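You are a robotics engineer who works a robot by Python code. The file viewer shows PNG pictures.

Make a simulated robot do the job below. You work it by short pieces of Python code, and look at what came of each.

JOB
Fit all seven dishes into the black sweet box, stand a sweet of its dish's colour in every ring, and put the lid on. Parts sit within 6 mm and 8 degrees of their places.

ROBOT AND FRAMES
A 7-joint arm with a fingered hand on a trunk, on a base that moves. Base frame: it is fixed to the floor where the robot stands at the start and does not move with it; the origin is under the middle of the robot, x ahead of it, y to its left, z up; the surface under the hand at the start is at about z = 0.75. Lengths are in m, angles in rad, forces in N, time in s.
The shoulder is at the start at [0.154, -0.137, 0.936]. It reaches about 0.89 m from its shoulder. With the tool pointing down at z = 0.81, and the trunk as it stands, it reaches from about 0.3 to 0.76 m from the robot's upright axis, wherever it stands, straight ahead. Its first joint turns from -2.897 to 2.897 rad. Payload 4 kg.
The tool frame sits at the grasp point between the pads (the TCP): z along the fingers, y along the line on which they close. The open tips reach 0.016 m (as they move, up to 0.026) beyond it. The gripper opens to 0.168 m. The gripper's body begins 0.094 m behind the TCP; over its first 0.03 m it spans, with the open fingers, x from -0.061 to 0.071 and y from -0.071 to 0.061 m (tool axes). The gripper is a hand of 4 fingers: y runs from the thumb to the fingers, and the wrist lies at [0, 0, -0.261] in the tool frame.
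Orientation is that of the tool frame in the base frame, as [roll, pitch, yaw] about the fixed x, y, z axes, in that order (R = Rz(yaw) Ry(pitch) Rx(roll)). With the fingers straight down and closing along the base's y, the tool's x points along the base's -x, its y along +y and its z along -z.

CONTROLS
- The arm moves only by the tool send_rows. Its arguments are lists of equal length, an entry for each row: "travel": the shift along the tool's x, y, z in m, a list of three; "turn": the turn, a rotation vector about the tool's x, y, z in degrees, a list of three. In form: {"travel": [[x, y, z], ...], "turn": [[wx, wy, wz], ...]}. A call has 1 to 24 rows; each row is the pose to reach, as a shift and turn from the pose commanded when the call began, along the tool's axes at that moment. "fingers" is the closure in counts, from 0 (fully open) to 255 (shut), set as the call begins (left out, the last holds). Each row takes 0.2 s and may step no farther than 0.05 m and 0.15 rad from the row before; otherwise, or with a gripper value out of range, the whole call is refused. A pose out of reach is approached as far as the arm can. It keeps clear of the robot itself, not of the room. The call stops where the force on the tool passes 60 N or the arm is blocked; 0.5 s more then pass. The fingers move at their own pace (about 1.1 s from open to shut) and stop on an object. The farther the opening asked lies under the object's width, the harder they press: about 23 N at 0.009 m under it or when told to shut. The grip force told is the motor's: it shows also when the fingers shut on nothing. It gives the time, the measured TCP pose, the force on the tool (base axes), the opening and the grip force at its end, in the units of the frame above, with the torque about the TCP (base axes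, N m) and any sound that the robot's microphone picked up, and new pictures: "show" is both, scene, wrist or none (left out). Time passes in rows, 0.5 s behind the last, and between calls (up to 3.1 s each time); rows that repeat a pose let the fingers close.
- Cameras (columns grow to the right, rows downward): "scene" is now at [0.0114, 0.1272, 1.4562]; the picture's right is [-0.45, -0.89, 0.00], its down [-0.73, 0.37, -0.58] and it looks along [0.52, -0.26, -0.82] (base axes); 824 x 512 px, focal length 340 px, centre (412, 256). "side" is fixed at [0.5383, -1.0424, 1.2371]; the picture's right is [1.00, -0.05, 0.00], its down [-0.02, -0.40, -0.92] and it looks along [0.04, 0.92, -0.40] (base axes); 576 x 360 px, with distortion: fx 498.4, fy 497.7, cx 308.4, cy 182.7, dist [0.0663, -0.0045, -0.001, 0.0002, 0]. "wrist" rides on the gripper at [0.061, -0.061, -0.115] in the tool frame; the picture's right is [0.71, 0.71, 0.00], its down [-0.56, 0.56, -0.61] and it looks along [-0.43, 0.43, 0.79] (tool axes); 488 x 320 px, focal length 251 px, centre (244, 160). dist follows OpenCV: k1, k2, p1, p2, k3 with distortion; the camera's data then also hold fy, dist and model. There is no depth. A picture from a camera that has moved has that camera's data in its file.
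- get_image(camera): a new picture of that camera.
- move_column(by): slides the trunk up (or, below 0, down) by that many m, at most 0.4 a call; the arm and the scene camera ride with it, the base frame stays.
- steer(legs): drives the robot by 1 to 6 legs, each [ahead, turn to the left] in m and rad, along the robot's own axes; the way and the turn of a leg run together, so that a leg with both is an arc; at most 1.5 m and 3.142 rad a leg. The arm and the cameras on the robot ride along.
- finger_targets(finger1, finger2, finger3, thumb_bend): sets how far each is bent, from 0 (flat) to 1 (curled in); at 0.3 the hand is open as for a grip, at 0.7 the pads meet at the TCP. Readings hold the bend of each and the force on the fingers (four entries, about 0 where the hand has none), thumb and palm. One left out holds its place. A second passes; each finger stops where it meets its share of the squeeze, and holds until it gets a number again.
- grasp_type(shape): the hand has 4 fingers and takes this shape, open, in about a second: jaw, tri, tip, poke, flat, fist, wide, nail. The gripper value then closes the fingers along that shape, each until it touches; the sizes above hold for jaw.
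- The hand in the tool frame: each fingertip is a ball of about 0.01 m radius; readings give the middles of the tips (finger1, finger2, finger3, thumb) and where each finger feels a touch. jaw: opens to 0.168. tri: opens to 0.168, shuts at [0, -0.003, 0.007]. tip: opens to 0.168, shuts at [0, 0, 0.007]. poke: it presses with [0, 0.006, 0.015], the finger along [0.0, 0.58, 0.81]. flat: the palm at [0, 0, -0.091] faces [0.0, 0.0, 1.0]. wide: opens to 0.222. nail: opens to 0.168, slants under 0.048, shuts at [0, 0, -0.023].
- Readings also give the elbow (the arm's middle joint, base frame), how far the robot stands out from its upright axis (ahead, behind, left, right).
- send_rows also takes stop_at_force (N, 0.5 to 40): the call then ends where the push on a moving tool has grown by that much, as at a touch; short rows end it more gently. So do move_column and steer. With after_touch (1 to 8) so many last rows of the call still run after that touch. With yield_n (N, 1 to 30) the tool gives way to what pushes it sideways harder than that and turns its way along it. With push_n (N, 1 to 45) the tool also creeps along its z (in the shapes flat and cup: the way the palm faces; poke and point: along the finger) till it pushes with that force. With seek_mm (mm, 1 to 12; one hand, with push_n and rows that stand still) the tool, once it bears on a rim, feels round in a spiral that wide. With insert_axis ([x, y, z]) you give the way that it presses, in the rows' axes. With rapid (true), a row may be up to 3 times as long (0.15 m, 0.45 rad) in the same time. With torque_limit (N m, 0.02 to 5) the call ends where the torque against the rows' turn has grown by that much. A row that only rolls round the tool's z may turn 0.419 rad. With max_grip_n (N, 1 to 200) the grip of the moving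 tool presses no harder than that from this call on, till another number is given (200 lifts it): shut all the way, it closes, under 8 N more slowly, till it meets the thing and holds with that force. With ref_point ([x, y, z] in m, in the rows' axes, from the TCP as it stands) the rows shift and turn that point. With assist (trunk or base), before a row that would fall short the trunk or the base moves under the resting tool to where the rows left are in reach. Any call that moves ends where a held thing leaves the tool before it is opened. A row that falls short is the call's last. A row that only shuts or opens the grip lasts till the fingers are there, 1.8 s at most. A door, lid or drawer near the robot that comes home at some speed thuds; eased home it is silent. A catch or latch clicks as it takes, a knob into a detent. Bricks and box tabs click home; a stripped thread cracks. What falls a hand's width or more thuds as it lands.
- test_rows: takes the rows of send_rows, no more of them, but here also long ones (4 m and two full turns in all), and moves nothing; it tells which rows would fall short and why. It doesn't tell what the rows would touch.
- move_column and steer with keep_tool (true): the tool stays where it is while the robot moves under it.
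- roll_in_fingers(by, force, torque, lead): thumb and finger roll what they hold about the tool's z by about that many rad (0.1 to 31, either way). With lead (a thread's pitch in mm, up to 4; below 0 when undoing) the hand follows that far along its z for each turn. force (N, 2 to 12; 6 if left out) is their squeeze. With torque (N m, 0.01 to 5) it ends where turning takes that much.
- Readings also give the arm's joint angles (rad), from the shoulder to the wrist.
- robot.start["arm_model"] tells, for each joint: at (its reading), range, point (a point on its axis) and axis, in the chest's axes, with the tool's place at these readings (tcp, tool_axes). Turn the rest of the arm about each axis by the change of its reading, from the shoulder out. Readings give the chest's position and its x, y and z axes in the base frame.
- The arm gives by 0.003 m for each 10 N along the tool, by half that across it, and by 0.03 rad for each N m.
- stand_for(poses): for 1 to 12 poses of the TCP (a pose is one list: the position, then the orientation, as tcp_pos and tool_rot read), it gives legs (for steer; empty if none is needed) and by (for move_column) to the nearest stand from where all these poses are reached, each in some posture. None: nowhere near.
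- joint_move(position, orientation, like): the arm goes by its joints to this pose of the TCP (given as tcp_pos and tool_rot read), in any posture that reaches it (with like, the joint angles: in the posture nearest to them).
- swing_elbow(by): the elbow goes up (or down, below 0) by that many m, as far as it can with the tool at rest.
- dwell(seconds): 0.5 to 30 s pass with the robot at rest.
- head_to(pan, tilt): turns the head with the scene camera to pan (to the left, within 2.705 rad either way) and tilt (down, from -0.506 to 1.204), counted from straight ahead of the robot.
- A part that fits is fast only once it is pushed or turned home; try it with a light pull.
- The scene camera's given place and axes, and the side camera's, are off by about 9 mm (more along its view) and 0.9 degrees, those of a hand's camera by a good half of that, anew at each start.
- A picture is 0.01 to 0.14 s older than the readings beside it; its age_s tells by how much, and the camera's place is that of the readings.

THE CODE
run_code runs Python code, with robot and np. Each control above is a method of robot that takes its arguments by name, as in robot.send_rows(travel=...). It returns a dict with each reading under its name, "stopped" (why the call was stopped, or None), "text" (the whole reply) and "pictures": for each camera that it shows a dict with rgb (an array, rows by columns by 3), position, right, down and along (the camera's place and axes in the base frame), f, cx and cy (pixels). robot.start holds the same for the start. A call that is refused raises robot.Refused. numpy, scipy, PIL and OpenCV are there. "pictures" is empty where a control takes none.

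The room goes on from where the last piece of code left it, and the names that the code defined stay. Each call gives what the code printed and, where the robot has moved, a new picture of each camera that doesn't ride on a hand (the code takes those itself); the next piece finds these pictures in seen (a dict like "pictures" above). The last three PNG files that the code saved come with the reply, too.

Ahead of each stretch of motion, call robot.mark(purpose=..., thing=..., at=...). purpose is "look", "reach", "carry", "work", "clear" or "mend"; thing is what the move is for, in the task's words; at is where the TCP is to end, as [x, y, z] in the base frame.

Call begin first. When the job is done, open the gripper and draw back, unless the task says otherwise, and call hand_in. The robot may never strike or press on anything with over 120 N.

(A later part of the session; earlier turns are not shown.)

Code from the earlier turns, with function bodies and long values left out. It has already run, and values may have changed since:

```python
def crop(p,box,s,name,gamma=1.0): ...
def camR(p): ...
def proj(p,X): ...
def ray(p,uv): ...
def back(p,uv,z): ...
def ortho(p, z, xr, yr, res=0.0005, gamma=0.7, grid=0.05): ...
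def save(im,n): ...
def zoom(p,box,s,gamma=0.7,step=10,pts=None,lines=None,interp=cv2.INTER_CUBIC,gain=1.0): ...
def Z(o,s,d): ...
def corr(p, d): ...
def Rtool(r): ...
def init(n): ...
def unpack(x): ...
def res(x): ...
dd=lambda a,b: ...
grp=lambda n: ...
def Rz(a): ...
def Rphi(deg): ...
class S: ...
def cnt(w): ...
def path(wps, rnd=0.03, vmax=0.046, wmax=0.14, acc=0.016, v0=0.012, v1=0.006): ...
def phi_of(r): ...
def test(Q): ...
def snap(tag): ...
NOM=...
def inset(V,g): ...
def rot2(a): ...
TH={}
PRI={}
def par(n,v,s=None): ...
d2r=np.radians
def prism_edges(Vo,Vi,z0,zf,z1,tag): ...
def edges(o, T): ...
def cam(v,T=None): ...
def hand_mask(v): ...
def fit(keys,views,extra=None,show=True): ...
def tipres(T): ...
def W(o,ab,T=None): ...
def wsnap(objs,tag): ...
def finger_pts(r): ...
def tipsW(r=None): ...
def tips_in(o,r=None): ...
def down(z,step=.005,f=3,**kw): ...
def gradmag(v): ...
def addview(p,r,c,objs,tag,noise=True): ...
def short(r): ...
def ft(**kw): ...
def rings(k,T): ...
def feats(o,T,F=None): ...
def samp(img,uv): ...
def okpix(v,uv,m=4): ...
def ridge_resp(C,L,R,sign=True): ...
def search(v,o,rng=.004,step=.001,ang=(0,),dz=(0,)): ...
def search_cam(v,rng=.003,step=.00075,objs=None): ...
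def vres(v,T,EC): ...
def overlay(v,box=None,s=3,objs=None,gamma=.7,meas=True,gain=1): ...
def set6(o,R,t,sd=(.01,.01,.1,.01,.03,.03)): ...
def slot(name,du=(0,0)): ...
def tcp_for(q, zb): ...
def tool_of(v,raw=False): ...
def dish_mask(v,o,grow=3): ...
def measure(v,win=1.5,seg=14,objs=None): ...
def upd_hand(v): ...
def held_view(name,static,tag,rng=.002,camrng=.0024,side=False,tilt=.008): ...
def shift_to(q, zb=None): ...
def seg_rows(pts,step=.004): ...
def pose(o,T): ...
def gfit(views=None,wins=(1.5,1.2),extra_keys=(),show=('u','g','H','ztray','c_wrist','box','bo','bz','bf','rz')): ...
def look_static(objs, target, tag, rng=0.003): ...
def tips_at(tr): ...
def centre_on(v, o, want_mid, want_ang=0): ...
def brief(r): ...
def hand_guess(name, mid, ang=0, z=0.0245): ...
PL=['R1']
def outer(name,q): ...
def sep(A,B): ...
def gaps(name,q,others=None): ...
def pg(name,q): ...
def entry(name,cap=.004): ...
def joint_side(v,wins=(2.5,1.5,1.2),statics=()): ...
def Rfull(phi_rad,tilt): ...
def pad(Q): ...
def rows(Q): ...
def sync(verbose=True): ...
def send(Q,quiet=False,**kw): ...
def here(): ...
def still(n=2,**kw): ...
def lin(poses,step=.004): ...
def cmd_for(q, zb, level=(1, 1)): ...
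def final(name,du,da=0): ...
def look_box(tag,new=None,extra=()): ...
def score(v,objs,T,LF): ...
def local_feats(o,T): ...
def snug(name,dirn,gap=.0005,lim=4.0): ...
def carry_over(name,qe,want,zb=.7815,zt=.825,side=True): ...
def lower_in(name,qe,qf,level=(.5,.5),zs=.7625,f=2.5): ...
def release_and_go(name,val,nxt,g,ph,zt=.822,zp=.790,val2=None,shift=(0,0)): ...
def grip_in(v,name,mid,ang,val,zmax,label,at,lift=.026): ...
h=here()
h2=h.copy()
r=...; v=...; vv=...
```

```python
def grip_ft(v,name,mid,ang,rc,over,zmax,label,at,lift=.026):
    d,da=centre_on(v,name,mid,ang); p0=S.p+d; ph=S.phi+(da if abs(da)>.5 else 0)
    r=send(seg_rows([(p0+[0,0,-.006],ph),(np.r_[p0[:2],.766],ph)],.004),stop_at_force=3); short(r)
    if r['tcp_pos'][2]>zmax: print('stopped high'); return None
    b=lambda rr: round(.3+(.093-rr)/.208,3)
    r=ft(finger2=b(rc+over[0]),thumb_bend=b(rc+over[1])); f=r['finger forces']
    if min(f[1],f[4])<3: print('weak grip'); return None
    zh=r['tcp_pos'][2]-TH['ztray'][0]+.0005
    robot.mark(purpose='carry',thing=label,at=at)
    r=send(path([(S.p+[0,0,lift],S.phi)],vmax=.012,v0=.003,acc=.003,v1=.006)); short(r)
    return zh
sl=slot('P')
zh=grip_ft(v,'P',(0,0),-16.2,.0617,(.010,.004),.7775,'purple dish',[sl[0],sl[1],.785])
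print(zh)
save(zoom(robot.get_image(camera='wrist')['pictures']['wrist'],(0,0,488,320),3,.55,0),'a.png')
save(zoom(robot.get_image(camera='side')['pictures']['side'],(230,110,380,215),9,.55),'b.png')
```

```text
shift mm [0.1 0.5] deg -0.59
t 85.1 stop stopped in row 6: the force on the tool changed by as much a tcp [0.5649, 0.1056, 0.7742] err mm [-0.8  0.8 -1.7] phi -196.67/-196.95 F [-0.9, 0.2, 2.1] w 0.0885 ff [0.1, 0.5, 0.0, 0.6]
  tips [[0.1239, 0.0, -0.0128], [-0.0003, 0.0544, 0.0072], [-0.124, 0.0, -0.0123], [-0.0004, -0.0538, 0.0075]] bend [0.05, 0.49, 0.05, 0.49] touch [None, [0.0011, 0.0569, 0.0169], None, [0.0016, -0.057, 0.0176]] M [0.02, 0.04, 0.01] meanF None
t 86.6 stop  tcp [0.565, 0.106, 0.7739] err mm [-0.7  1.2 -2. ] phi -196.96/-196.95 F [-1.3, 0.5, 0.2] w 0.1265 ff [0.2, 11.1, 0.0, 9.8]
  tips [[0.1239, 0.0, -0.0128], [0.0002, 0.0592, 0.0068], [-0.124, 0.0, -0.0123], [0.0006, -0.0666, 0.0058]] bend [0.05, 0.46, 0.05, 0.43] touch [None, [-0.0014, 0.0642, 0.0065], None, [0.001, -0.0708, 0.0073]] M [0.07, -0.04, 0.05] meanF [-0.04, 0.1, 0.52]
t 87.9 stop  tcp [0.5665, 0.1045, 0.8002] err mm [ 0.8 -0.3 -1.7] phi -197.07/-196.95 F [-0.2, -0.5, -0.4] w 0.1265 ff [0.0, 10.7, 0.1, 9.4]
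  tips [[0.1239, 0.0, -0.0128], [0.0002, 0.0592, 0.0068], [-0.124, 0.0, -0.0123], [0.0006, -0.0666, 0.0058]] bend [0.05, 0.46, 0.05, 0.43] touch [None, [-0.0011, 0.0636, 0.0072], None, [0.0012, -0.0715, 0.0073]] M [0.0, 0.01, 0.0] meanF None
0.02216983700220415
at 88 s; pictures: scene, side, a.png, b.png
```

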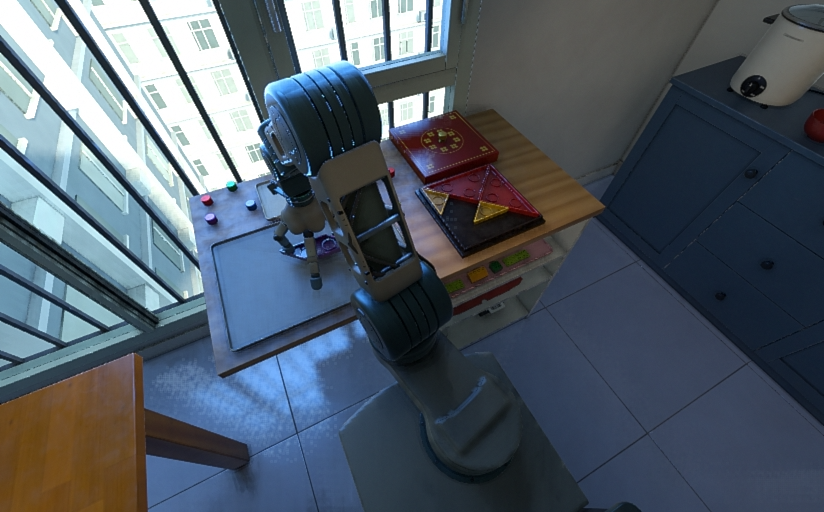

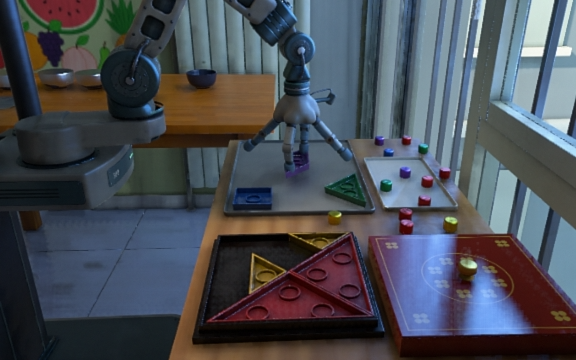

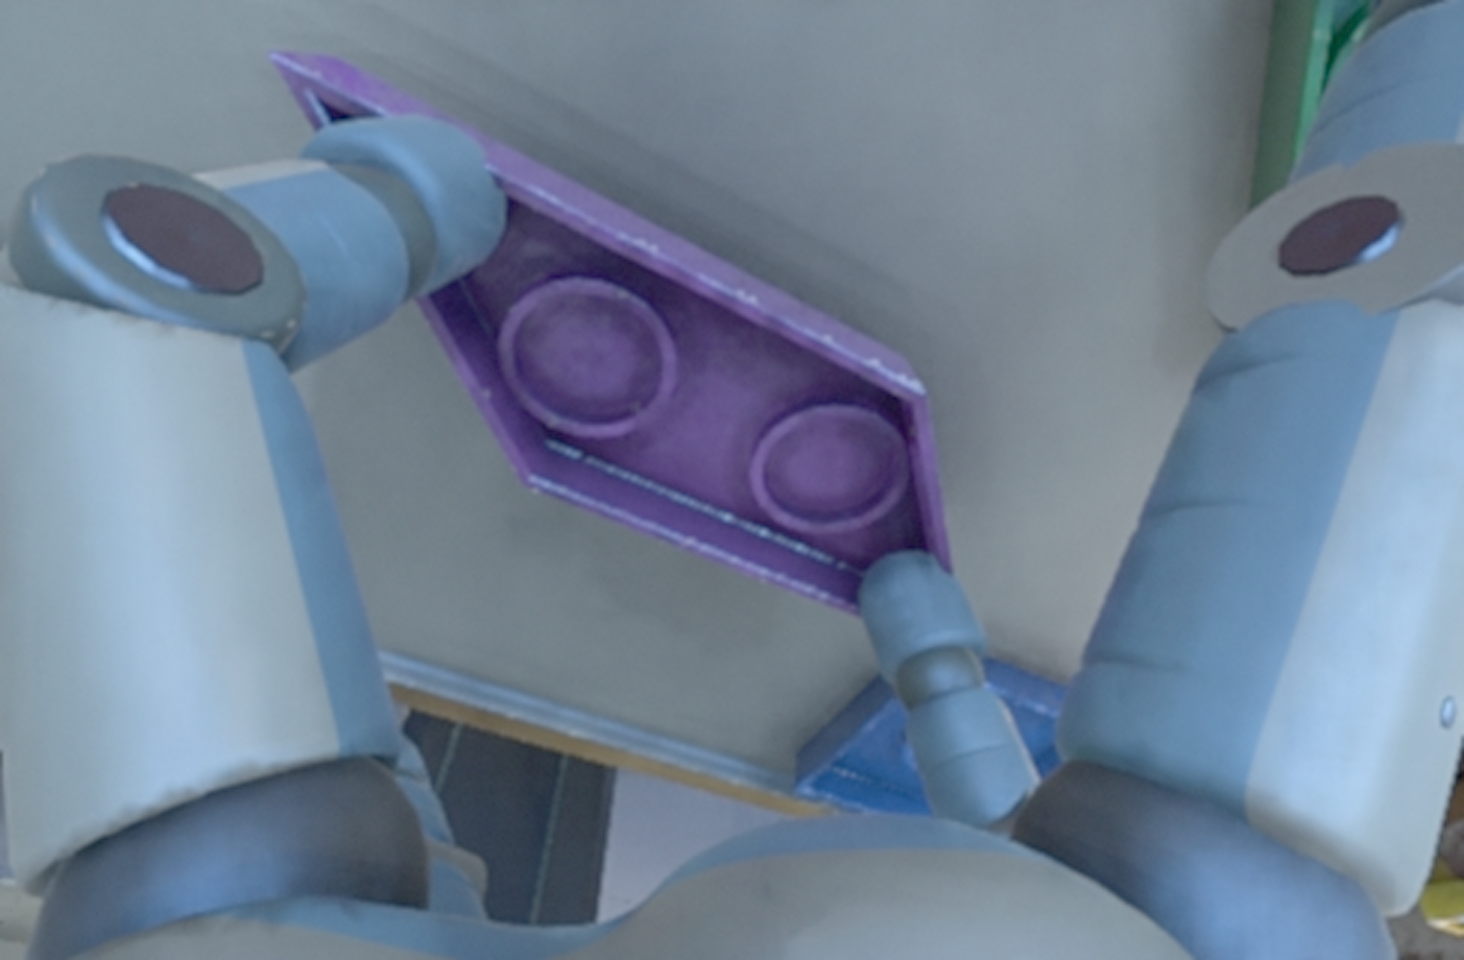

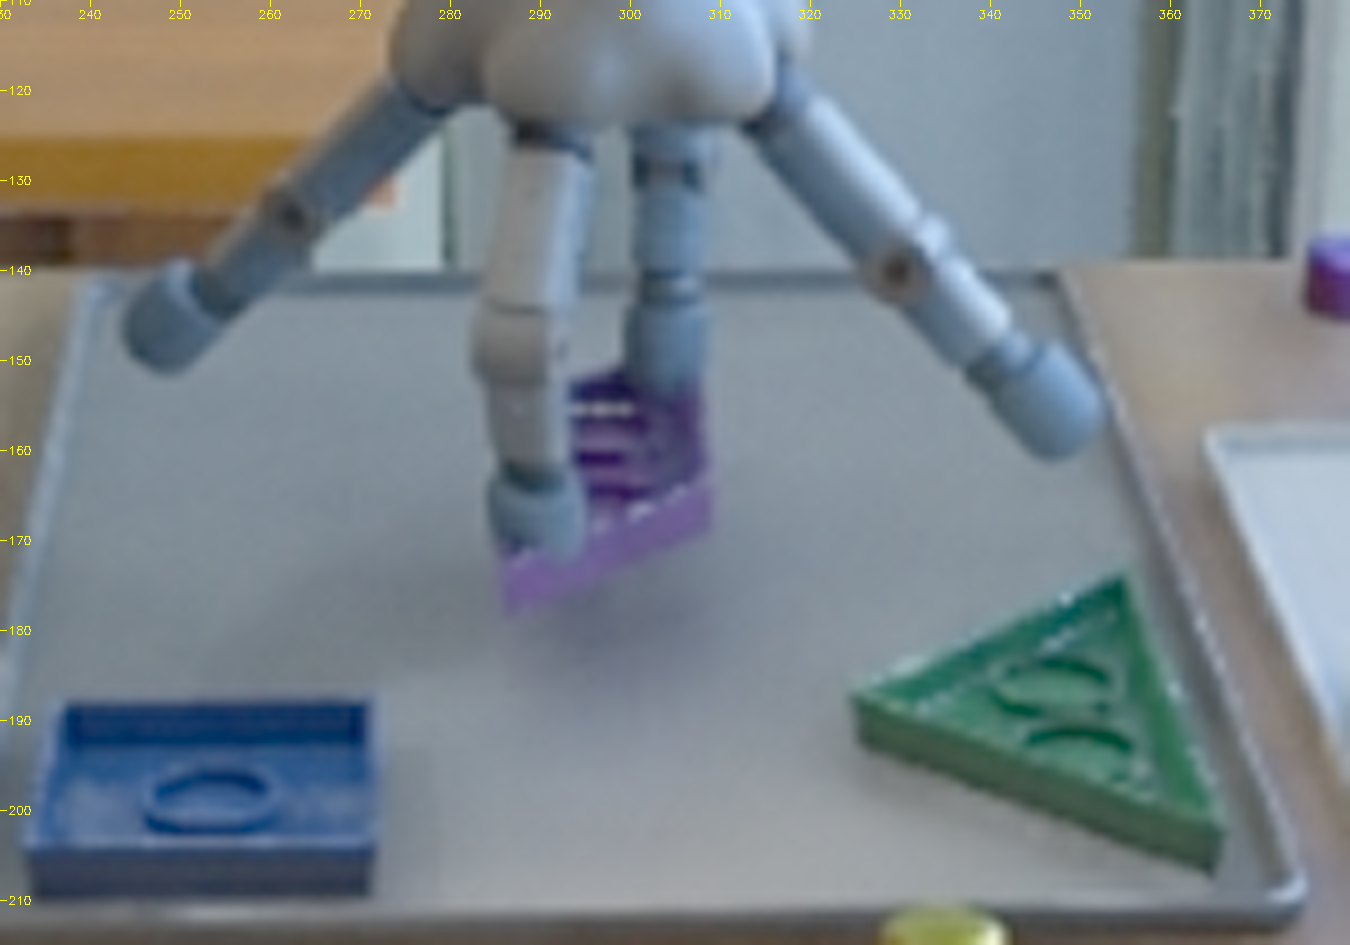

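```python
hand_guess('P',(0,0),163.8,.0235)
v=held_view('P',['B'],'P lifted',rng=.0025,camrng=0); vs=joint_side(v)
save(overlay(v,gamma=.55),'a.png')
# refine the box contents with the picture from the way out and a side picture
objs=['box']+[o+'@b' for o in PL]
PRI[vv['n']]=(np.zeros(6),np.array([.0009]*3+[.0015]*3)); vv['skip']=(3,)
print(search_cam(vv,.003,.00075))
sd=robot.get_image(camera='side')['pictures']['side']; vs2=addview(sd,S.last,'c_side',objs,'side box4'); vs2['skip']=(1,3)
for o in objs: PRI[o]=(TH[o].copy(),np.array([.0007,.0007,.005])*(3 if o[0]=='Y' else 1))
for wn in (2.5,1.5,1.2):
    measure(vv,wn); measure(vs2,wn); fit([vv['n']]+objs,[vv,vs2],show=False)
for o in objs: print(o,TH[o],len(vv['A'].get(o,[[]])[0]),len(vs2['A'].get(o,[[]])[0]),((TH[o]-slot(o[:-2]))*[1000,1000,57.3]).round(1) if '@b' in o else '')
for o in PL: pg(o,TH[o+'@b'])
save(overlay(vv,gamma=.55),'b.png'); save(overlay(vs2,(185,215,395,350),7,gamma=.55),'c.png')
qe=entry('P'); qf=snug('P',(0,-1))
```

```text
held (np.float64(5.15), array([-0.0008,  0.    ,  0.0175,  0.    ,  0.    ,  0.    ]))
dish [0.5652 0.1067 0.7781] yaw,tilt [90.1  -0.17 -0.42] in hand [-0.001  -0.003   0.0244] tool-cmd mm [-0.4 -1.2  0.6] raw [-1.   0.3 -0.3] n {'B': 6, 'P@h11': 46}
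joint dish [0.5652 0.1066 0.7781] yaw,tilt [90.13 -0.14 -0.39] in hand [-0.001  -0.003   0.0244] tool-cmd mm [-0.4 -1.3  0.6] n {'B': 6, 'P@h11': 47} 1
(np.float64(5.8), array([ 0.0015, -0.    ]))
box [ 0.5374 -0.3457  0.0101] 13 72 
R1@b [ 0.539  -0.4672  0.0013] 28 22 [ 0.4 -1.1 -0.5]
R2@b [ 0.6583 -0.3451  1.5842] 13 20 [ 0.5 -0.6  0.2]
Y2@b [ 0.597  -0.2237 -3.138 ] 0 7 [   0.6    1.  -360.4]
Y1@b [ 0.477  -0.3486 -1.5641] 18 7 [-0.3 -2.3 -0.2]
gaps mm {'far': np.float64(2.7), 'near': np.float64(3.4), 'right': np.float64(-1.0), 'R2': np.float64(1.2), 'Y1': np.float64(1.5)}
gaps mm {'far': np.float64(0.4), 'left': np.float64(3.6), 'right': np.float64(2.5), 'R1': np.float64(1.2), 'Y2': np.float64(2.3), 'Y1': np.float64(3.4)}
gaps mm {'far': np.float64(2.5), 'left': np.float64(-0.1), 'R2': np.float64(2.3)}
gaps mm {'R1': np.float64(1.5), 'R2': np.float64(3.4)}
entry offset [-0.    1.97  0.  ]
gaps mm {'near': np.float64(1.2), 'right': np.float64(5.0), 'R1': np.float64(3.5), 'Y1': np.float64(1.3)}
final offset [-0.27 -2.62 -0.26]
gaps mm {'near': np.float64(0.7), 'right': np.float64(0.5), 'R1': np.float64(0.7), 'Y1': np.float64(1.6)}
at 88 s; pictures: a.png, b.png, c.png
```

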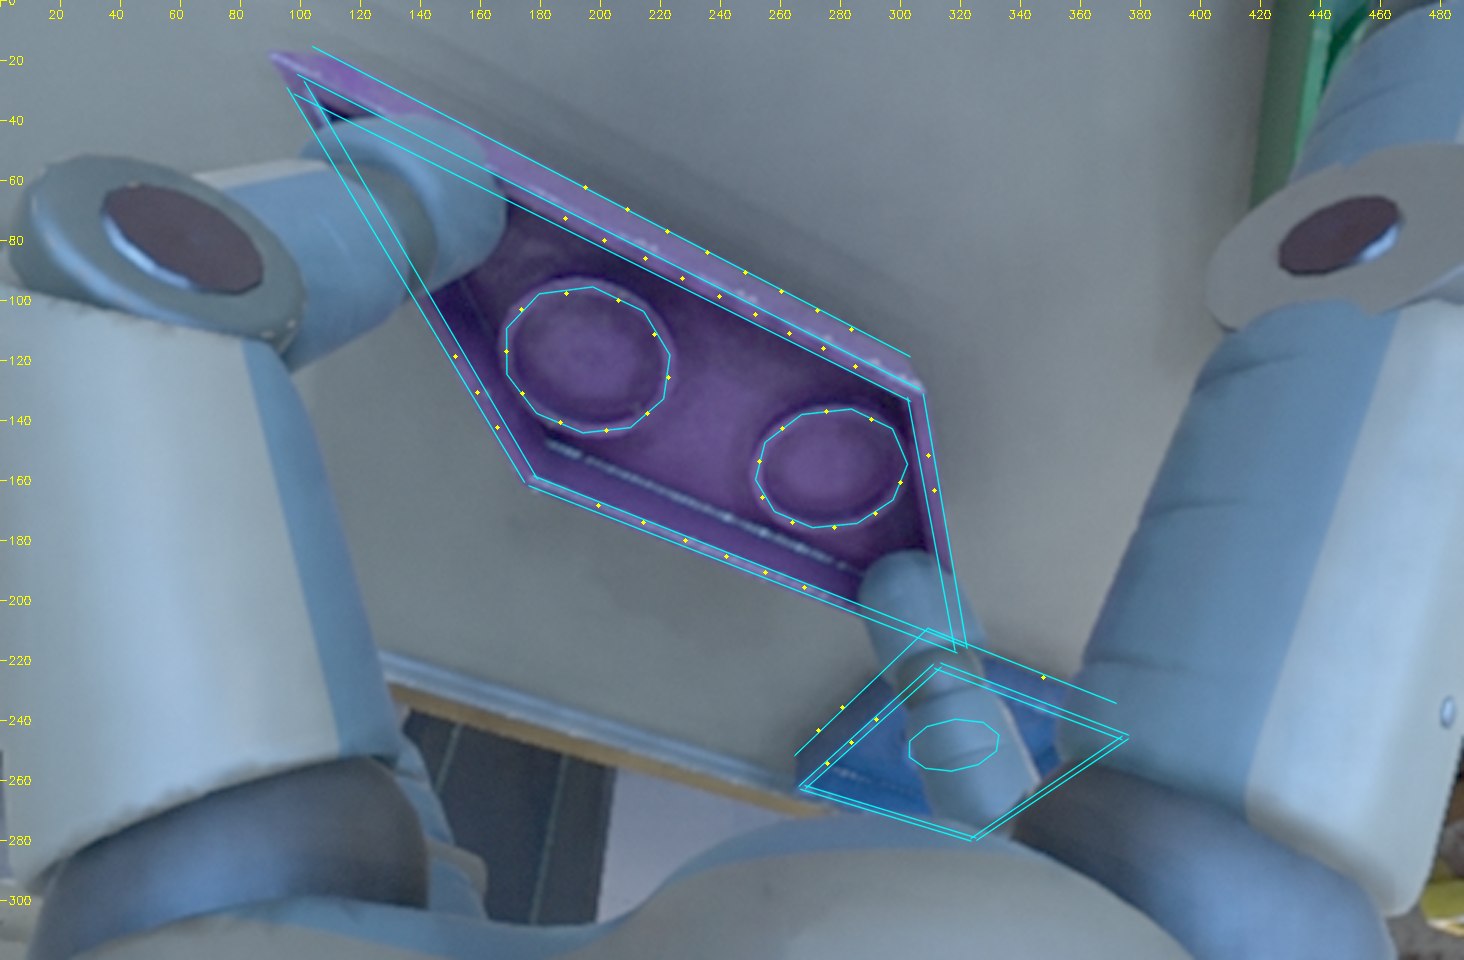

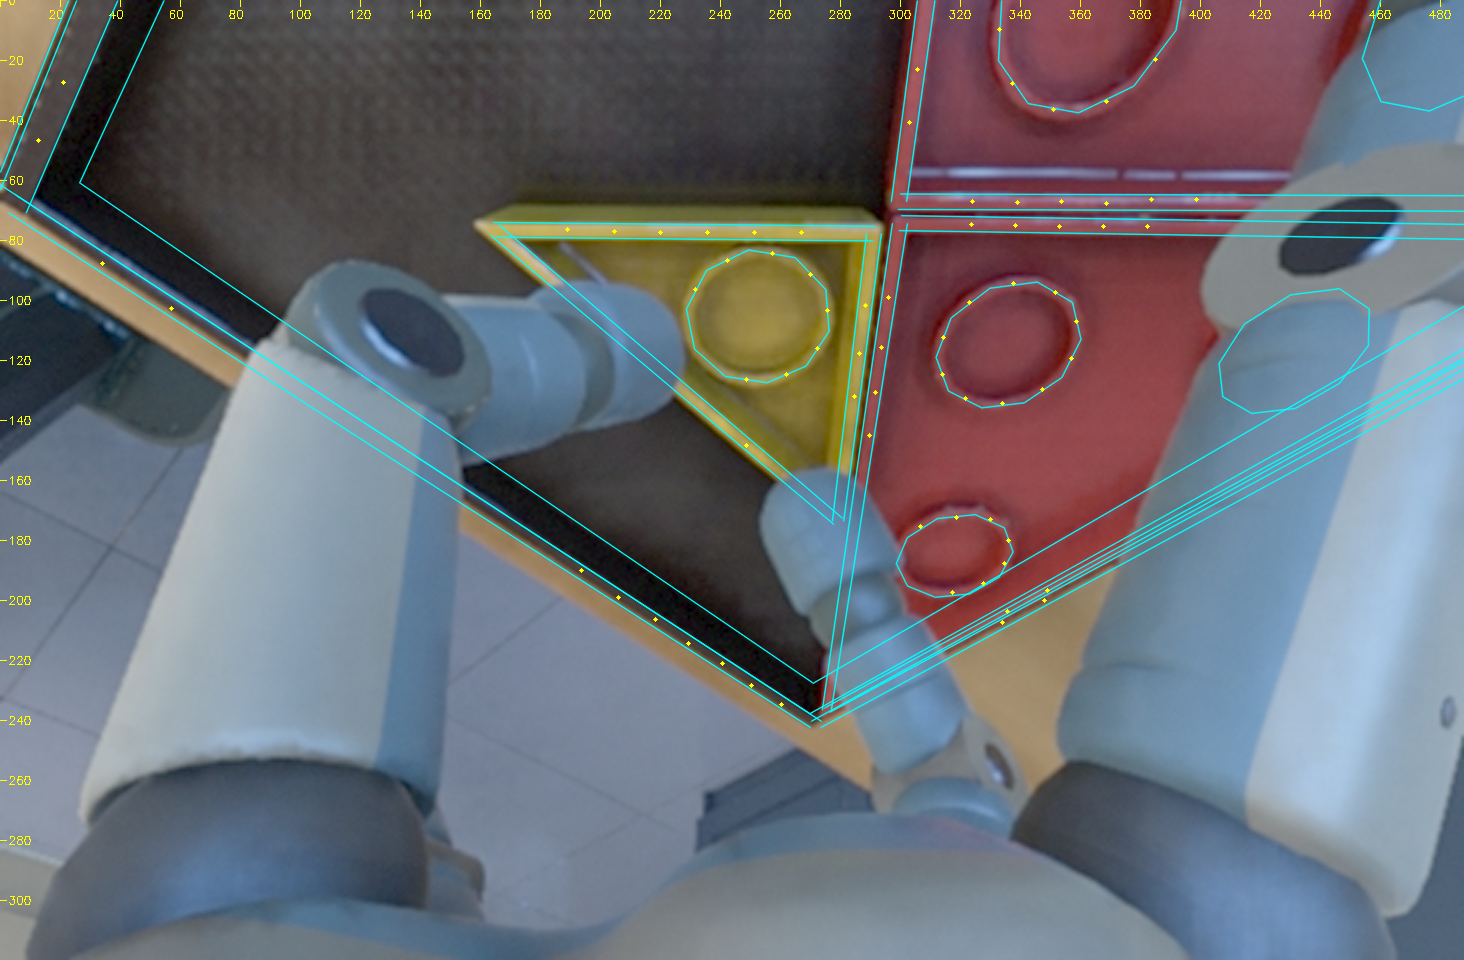

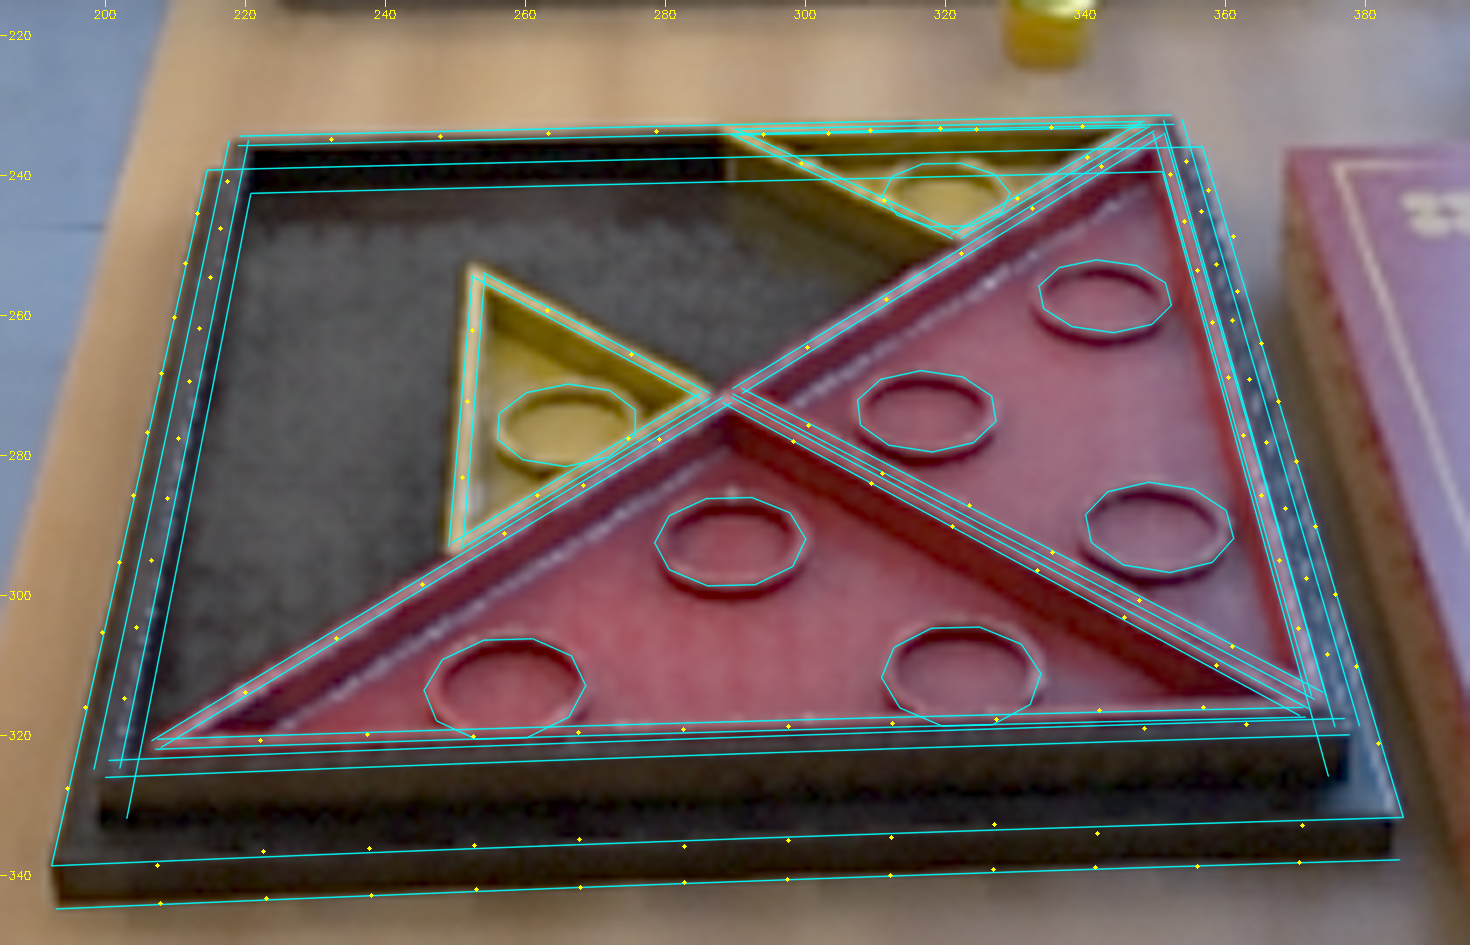

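```python
robot.mark(purpose='carry',thing='purple dish',at=[qe[0],qe[1],.785])
v=carry_over('P',qe,-196,zb=.7795)
```

```text
14 [ 0.4475 -0.3779  0.8039] -196.86647878900618
t 91.2 stop  tcp [0.4476, -0.3786, 0.8031] err mm [ 0.1 -0.7 -0.8] phi -197.07/-196.87 F [-0.4, 0.7, -0.6] w 0.1259 ff [0.1, 14.9, 0.0, 14.5]
  tips [[0.1239, 0.0, -0.0128], [-0.0004, 0.0602, 0.0058], [-0.124, 0.0, -0.0123], [-0.0005, -0.0649, 0.0066]] bend [0.05, 0.45, 0.05, 0.45] touch [None, [0.0001, 0.0664, 0.0073], None, [0.0003, -0.0724, 0.0068]] M [-0.02, 0.01, 0.0] meanF None
cam (np.float64(5.3), array([ 0.0018, -0.0005]))
held (np.float64(5.3), array([ 0.    , -0.0013,  0.    ,  0.    ,  0.    ,  0.    ]))
dish [ 0.4474 -0.3765  0.7811] yaw,tilt [90.05 -0.19  0.43] in hand [-0.0006 -0.0021  0.0236] tool-cmd mm [-0.2 -0.8  0.9] raw [-2.5  0.1  1.7] n {'P@h12': 48, 'R1@b': 25, 'box': 5, 'Y1@b': 22}
joint dish [ 0.4473 -0.3767  0.7806] yaw,tilt [89.97  0.01  0.44] in hand [-0.0006 -0.0021  0.0237] tool-cmd mm [-0.3 -1.   0.4] n {'P@h12': 47, 'R1@b': 25, 'box': 4, 'Y1@b': 23} 7
gaps mm {'near': np.float64(0.1), 'right': np.float64(3.4), 'R1': np.float64(3.0), 'Y1': np.float64(0.9)}
off entry -0.6141621530698584 [-0.1541 -1.9355]
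at 91 s; pictures: scene, side, a.png, b.png
```

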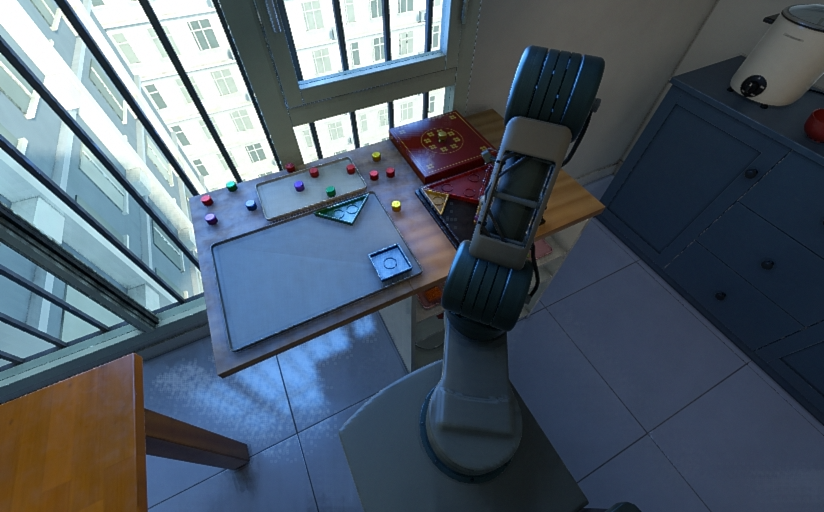

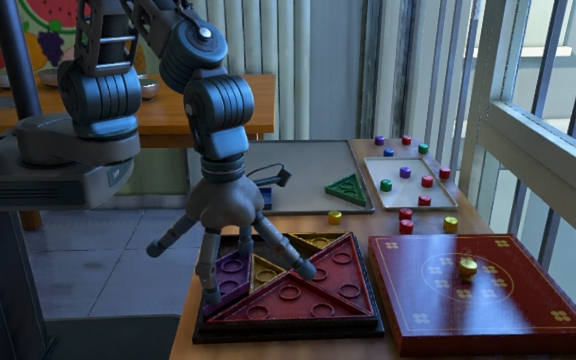

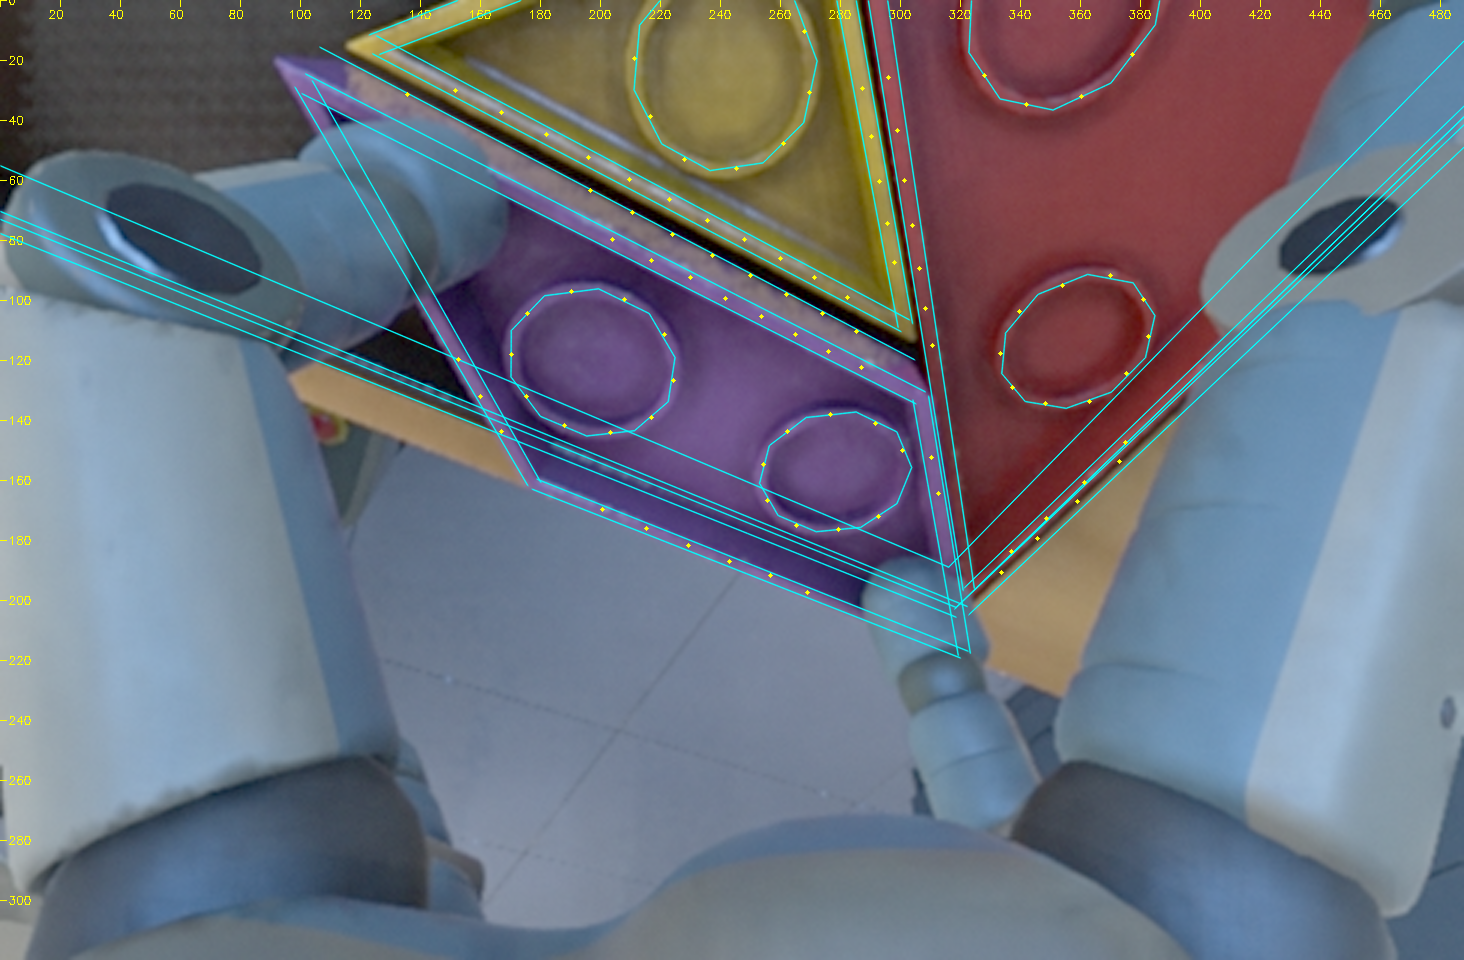

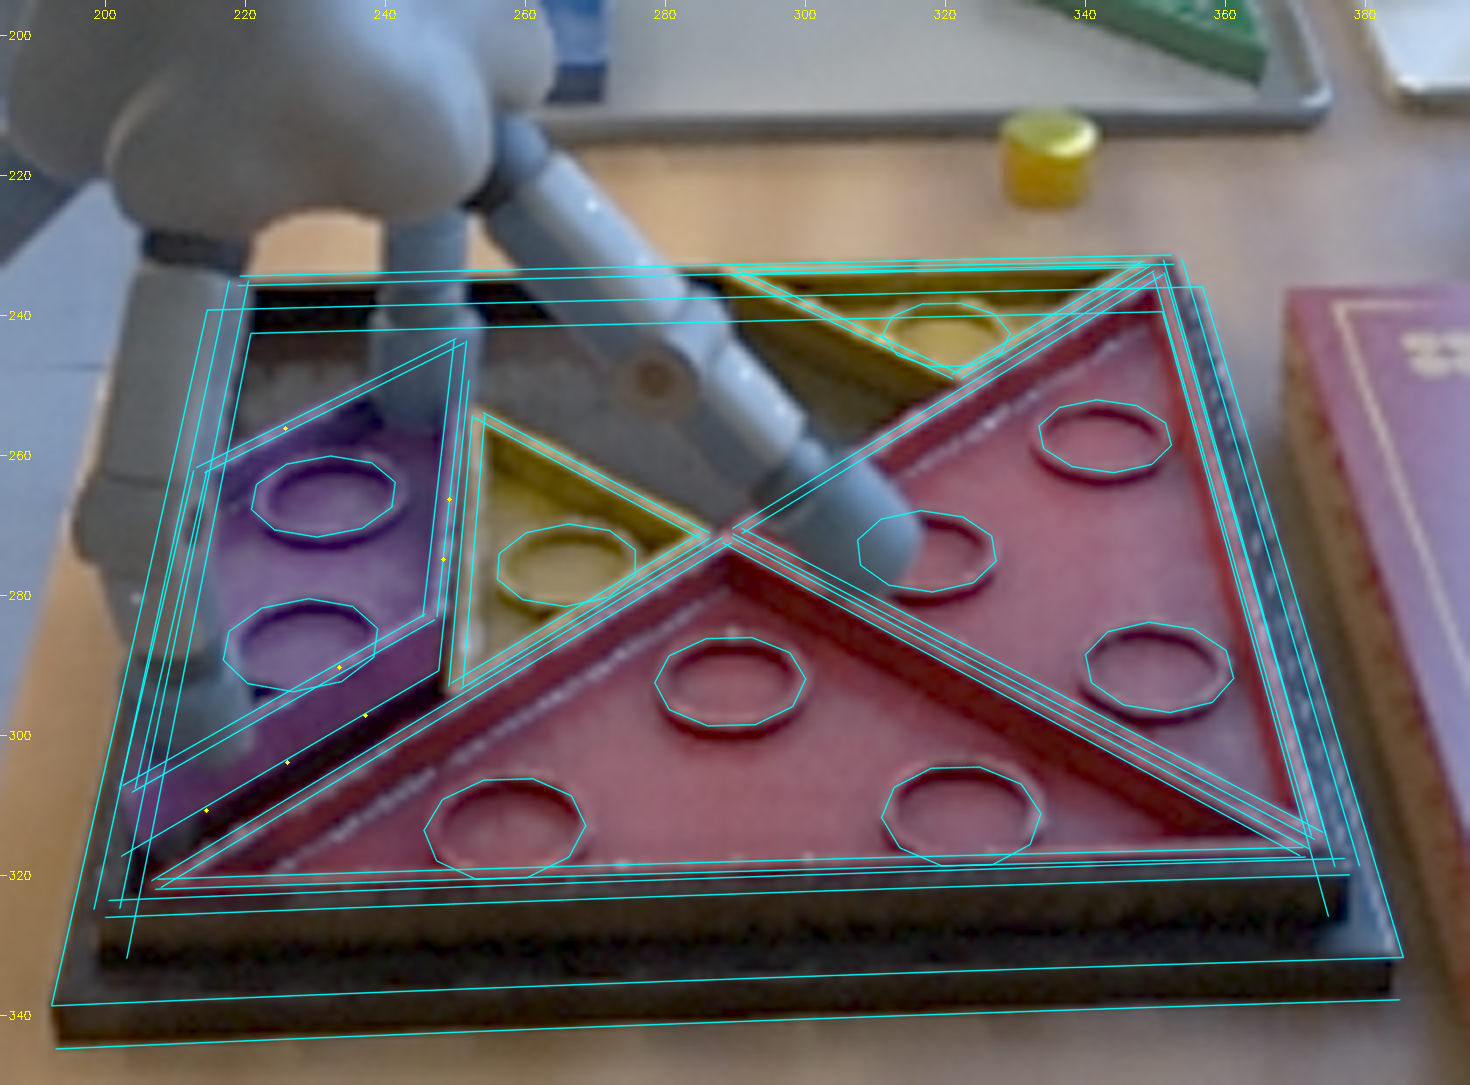

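```python
qe[2]=d2r(90.45); qf[2]=d2r(90.4); qf[0]=qe[0]; qf[1]+=.0004
v=lower_in('P',qe,qf)
```

```text
t 93.6 stop stopped in row 10: the force on the tool changed by as much  tcp [0.4478, -0.3793, 0.7835] err mm [0.8 1.1 0.4] phi -196.62/-196.44 F [0.8, -0.1, 3.4] w 0.1255 ff [0.0, 14.1, 0.0, 14.0]
  tips [[0.1239, 0.0, -0.0128], [-0.0001, 0.0614, 0.0056], [-0.124, 0.0, -0.0123], [0.0004, -0.064, 0.0078]] bend [0.05, 0.45, 0.05, 0.41] touch [None, [0.0004, 0.0677, 0.0072], None, [-0.0001, -0.0689, 0.0088]] M [0.42, -0.11, 0.01] meanF None
cam (np.float64(6.62), array([ 0.0018, -0.    ]))
held (np.float64(7.19), array([ 0.    , -0.001 , -0.0175,  0.    ,  0.    ,  0.    ]))
dish [ 0.4467 -0.3789  0.76  ] yaw,tilt [89.86  0.19  0.76] in hand [-0.0007 -0.0009  0.0239] tool-cmd mm [0.  0.3 0.9] raw [-2.   0.4  1.6] n {'P@h13': 48, 'R1@b': 25, 'box': 2, 'Y1@b': 14}
gaps mm {'near': np.float64(-0.7), 'right': np.float64(1.2), 'R1': np.float64(1.8), 'Y1': np.float64(1.4)}
off final mm [-0.8  0. ]
at 94 s; pictures: scene, side, a.png, b.png
```

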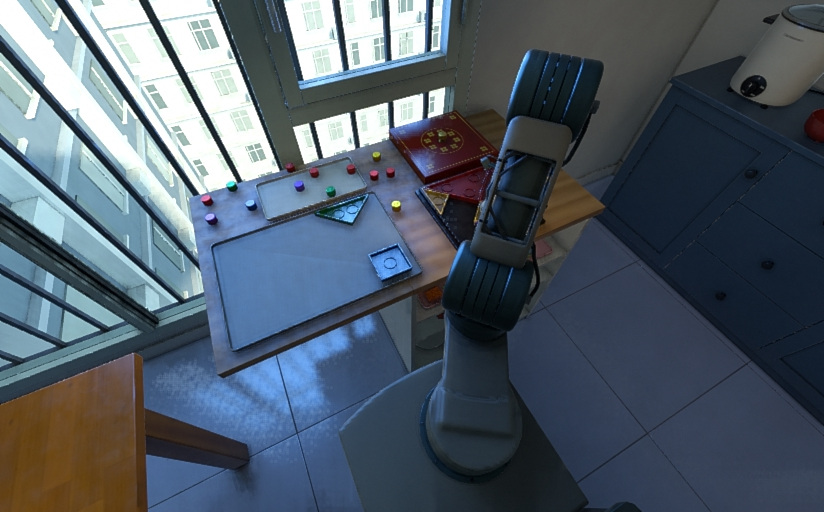

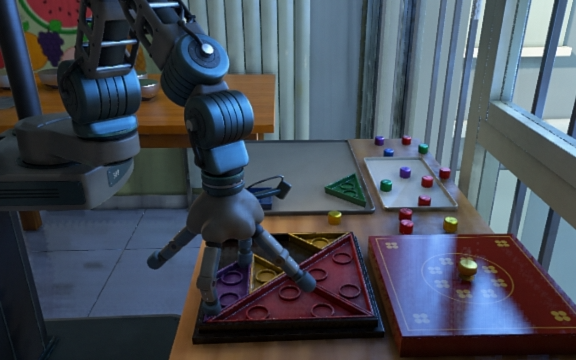

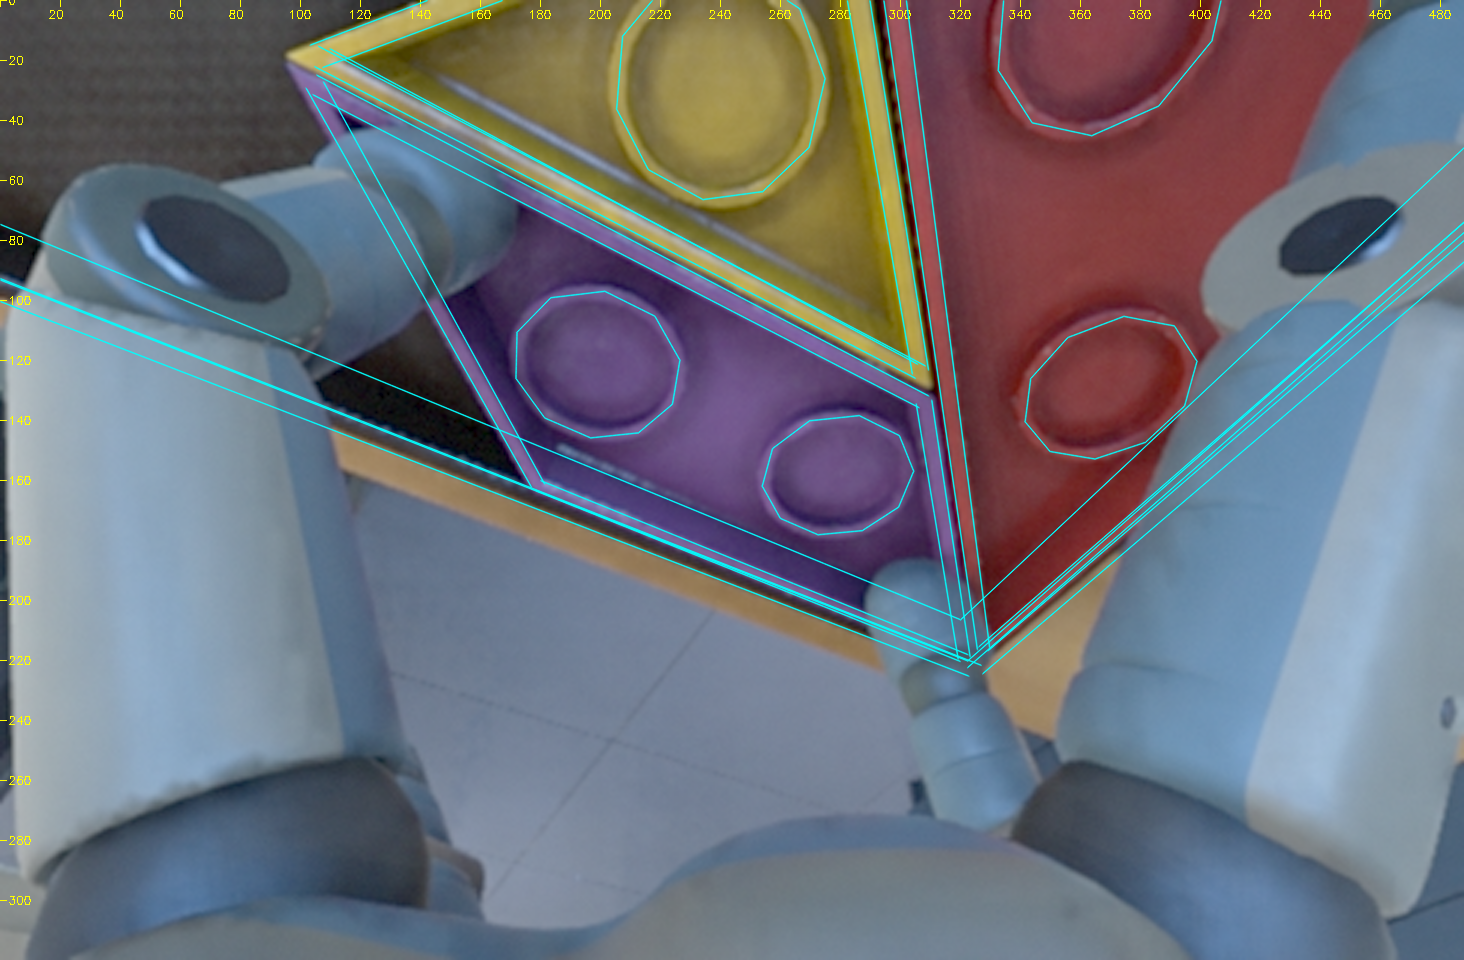

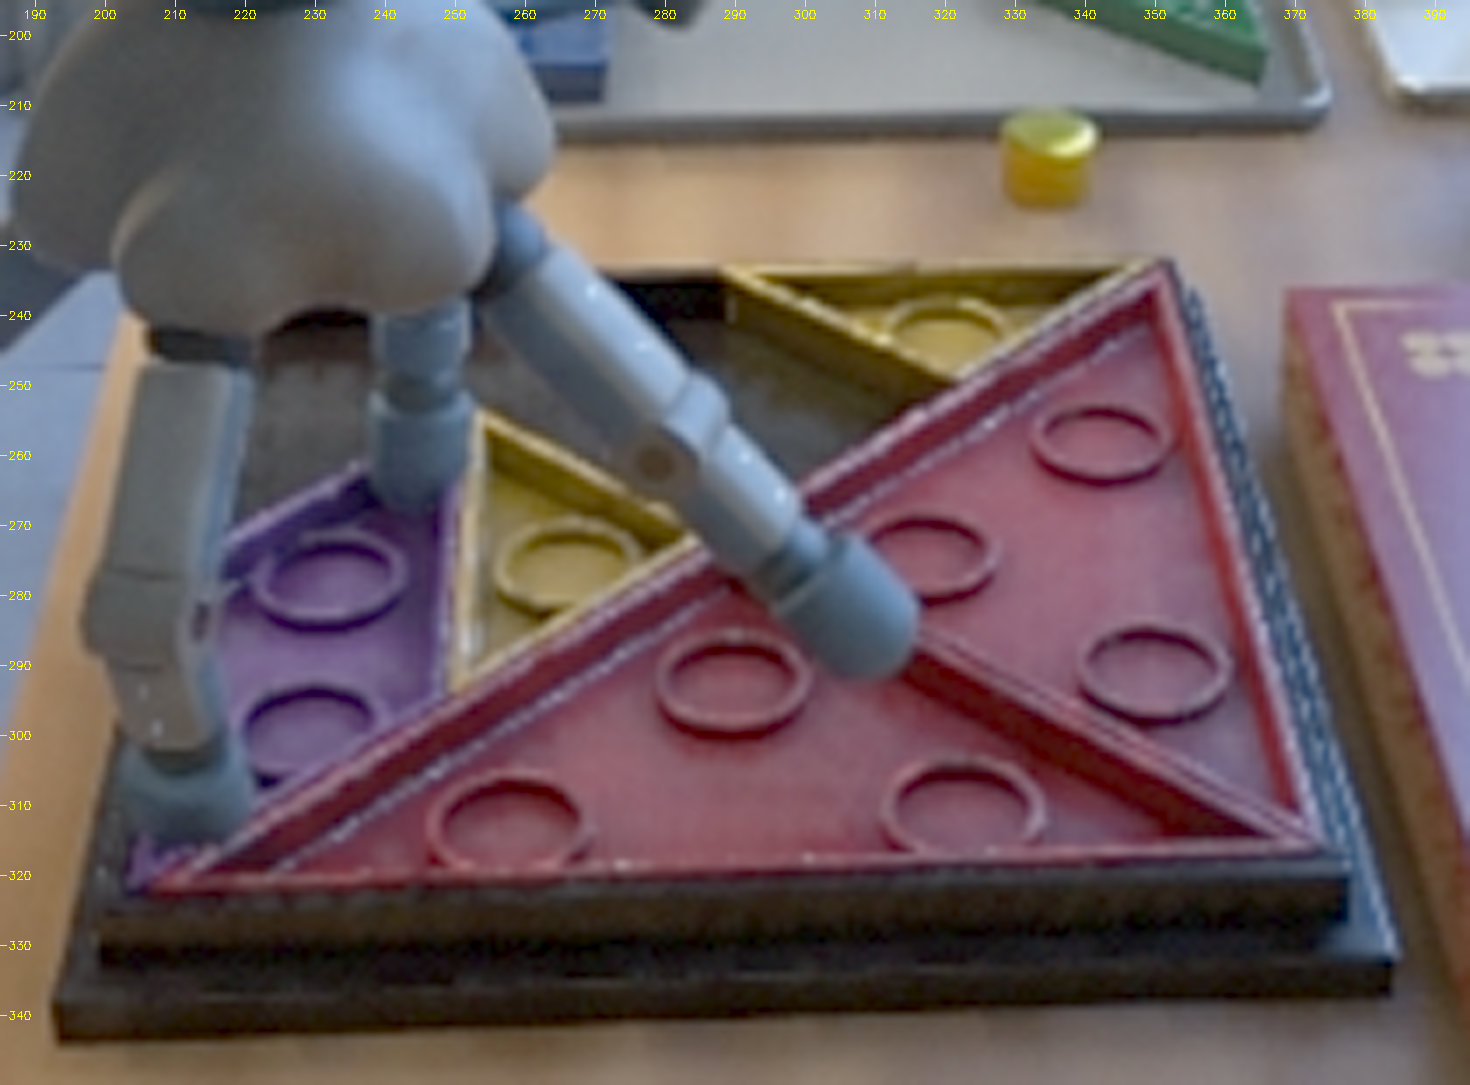

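```python
def let_go(label,val,up=.026,pre=2):
    robot.mark(purpose='clear',thing=label,at=[S.p[0],S.p[1],S.p[2]+up])
    h=here(); h2=h.copy(); h2[2]+=up; h2[4:6]=0
    Q=[h+[0,0,.0003*k,0,0,0] for k in range(1,pre+1)]+[h+(h2-h)*k for k in (.12,.4,.75,1)]
    r=send(Q,fingers=val); short(r)
    if r['stopped'] and 'held thing' in r['stopped'] and max(r['finger forces'])<2.5:
        h=here(); r=send([h+(h2-h)*k for k in (.15,.45,.8,1)]); short(r)
    return r['stopped'] is None and max(r['finger forces'])<1
def goto_pre(label,g,ph,val,zp=.790,zt=.822,zg=.775):
    robot.mark(purpose='reach',thing=label,at=[g[0],g[1],zg])
    d=g[:2]-S.p[:2]; d/=np.linalg.norm(d)
    Q=path([(np.r_[S.p[:2]+d*.03,zt],S.phi+.08*(ph-S.phi),.02),(np.r_[g[:2]-d*.008,zt],ph,.03),([g[0],g[1],zp],ph)])
    r=send(Q,fingers=val); short(r); return r
par('P@b',S.cur[:3],[.002,.002,.02]); PL.append('P')
if let_go('purple dish',125):
    vv=wsnap(['box']+[o+'@b' for o in PL],'P left'); save(overlay(vv,gamma=.5,meas=False),'a.png')
    r=goto_pre('blue dish',W('B',(0,0)),np.degrees(TH['B'][2])-225,175)
    v=look_static(['B','G'],'B','B pre')
    save(overlay(v,gamma=.55),'b.png')
    save(zoom(robot.get_image(camera='side')['pictures']['side'],(185,195,395,350),7,.55),'c.png')
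```

```text
t 95.2 stop  tcp [0.4462, -0.3794, 0.8115] err mm [-0.8  1.   2.4] phi -196.67/-196.44 F [0.3, 0.2, 0.1] w 0.0862 ff [0.0, 0.1, 0.0, 0.1]
  tips [[0.1239, 0.0, -0.0128], [0.0003, 0.0522, 0.0061], [-0.124, 0.0, -0.0123], [0.0005, -0.0516, 0.0074]] bend [0.05, 0.5, 0.05, 0.5] touch None M [-0.02, -0.01, 0.01] meanF None
t 97.8 stop  tcp [0.4651, -0.0417, 0.7898] err mm [-0.7  0.1 -0.2] phi -225.21/-225.05 F [0.5, 0.0, 0.1] w 0.0526 ff [0.1, 0.0, 0.0, 0.0]
  tips [[0.1239, 0.0, -0.0128], [0.0007, 0.0357, 0.007], [-0.124, 0.0, -0.0123], [0.0002, -0.0344, 0.005]] bend [0.05, 0.58, 0.05, 0.57] touch None M [0.03, 0.02, 0.01] meanF None
cam (np.float64(6.22), array([ 0.0007, -0.003 ]))
B [ 0.4655 -0.0403 -0.0046] tool-cmd mm [-1.6  0.5  0. ] raw [-1.9  1.8  0.6] n {'B': 25}
tips in dish [[0.0861, -0.0889, 0.0508], [-0.0261, -0.0268, 0.0308], [-0.0889, 0.0867, 0.0499], [0.0232, 0.023, 0.0328]]
at 98 s; pictures: scene, side, a.png, b.png, c.png
```

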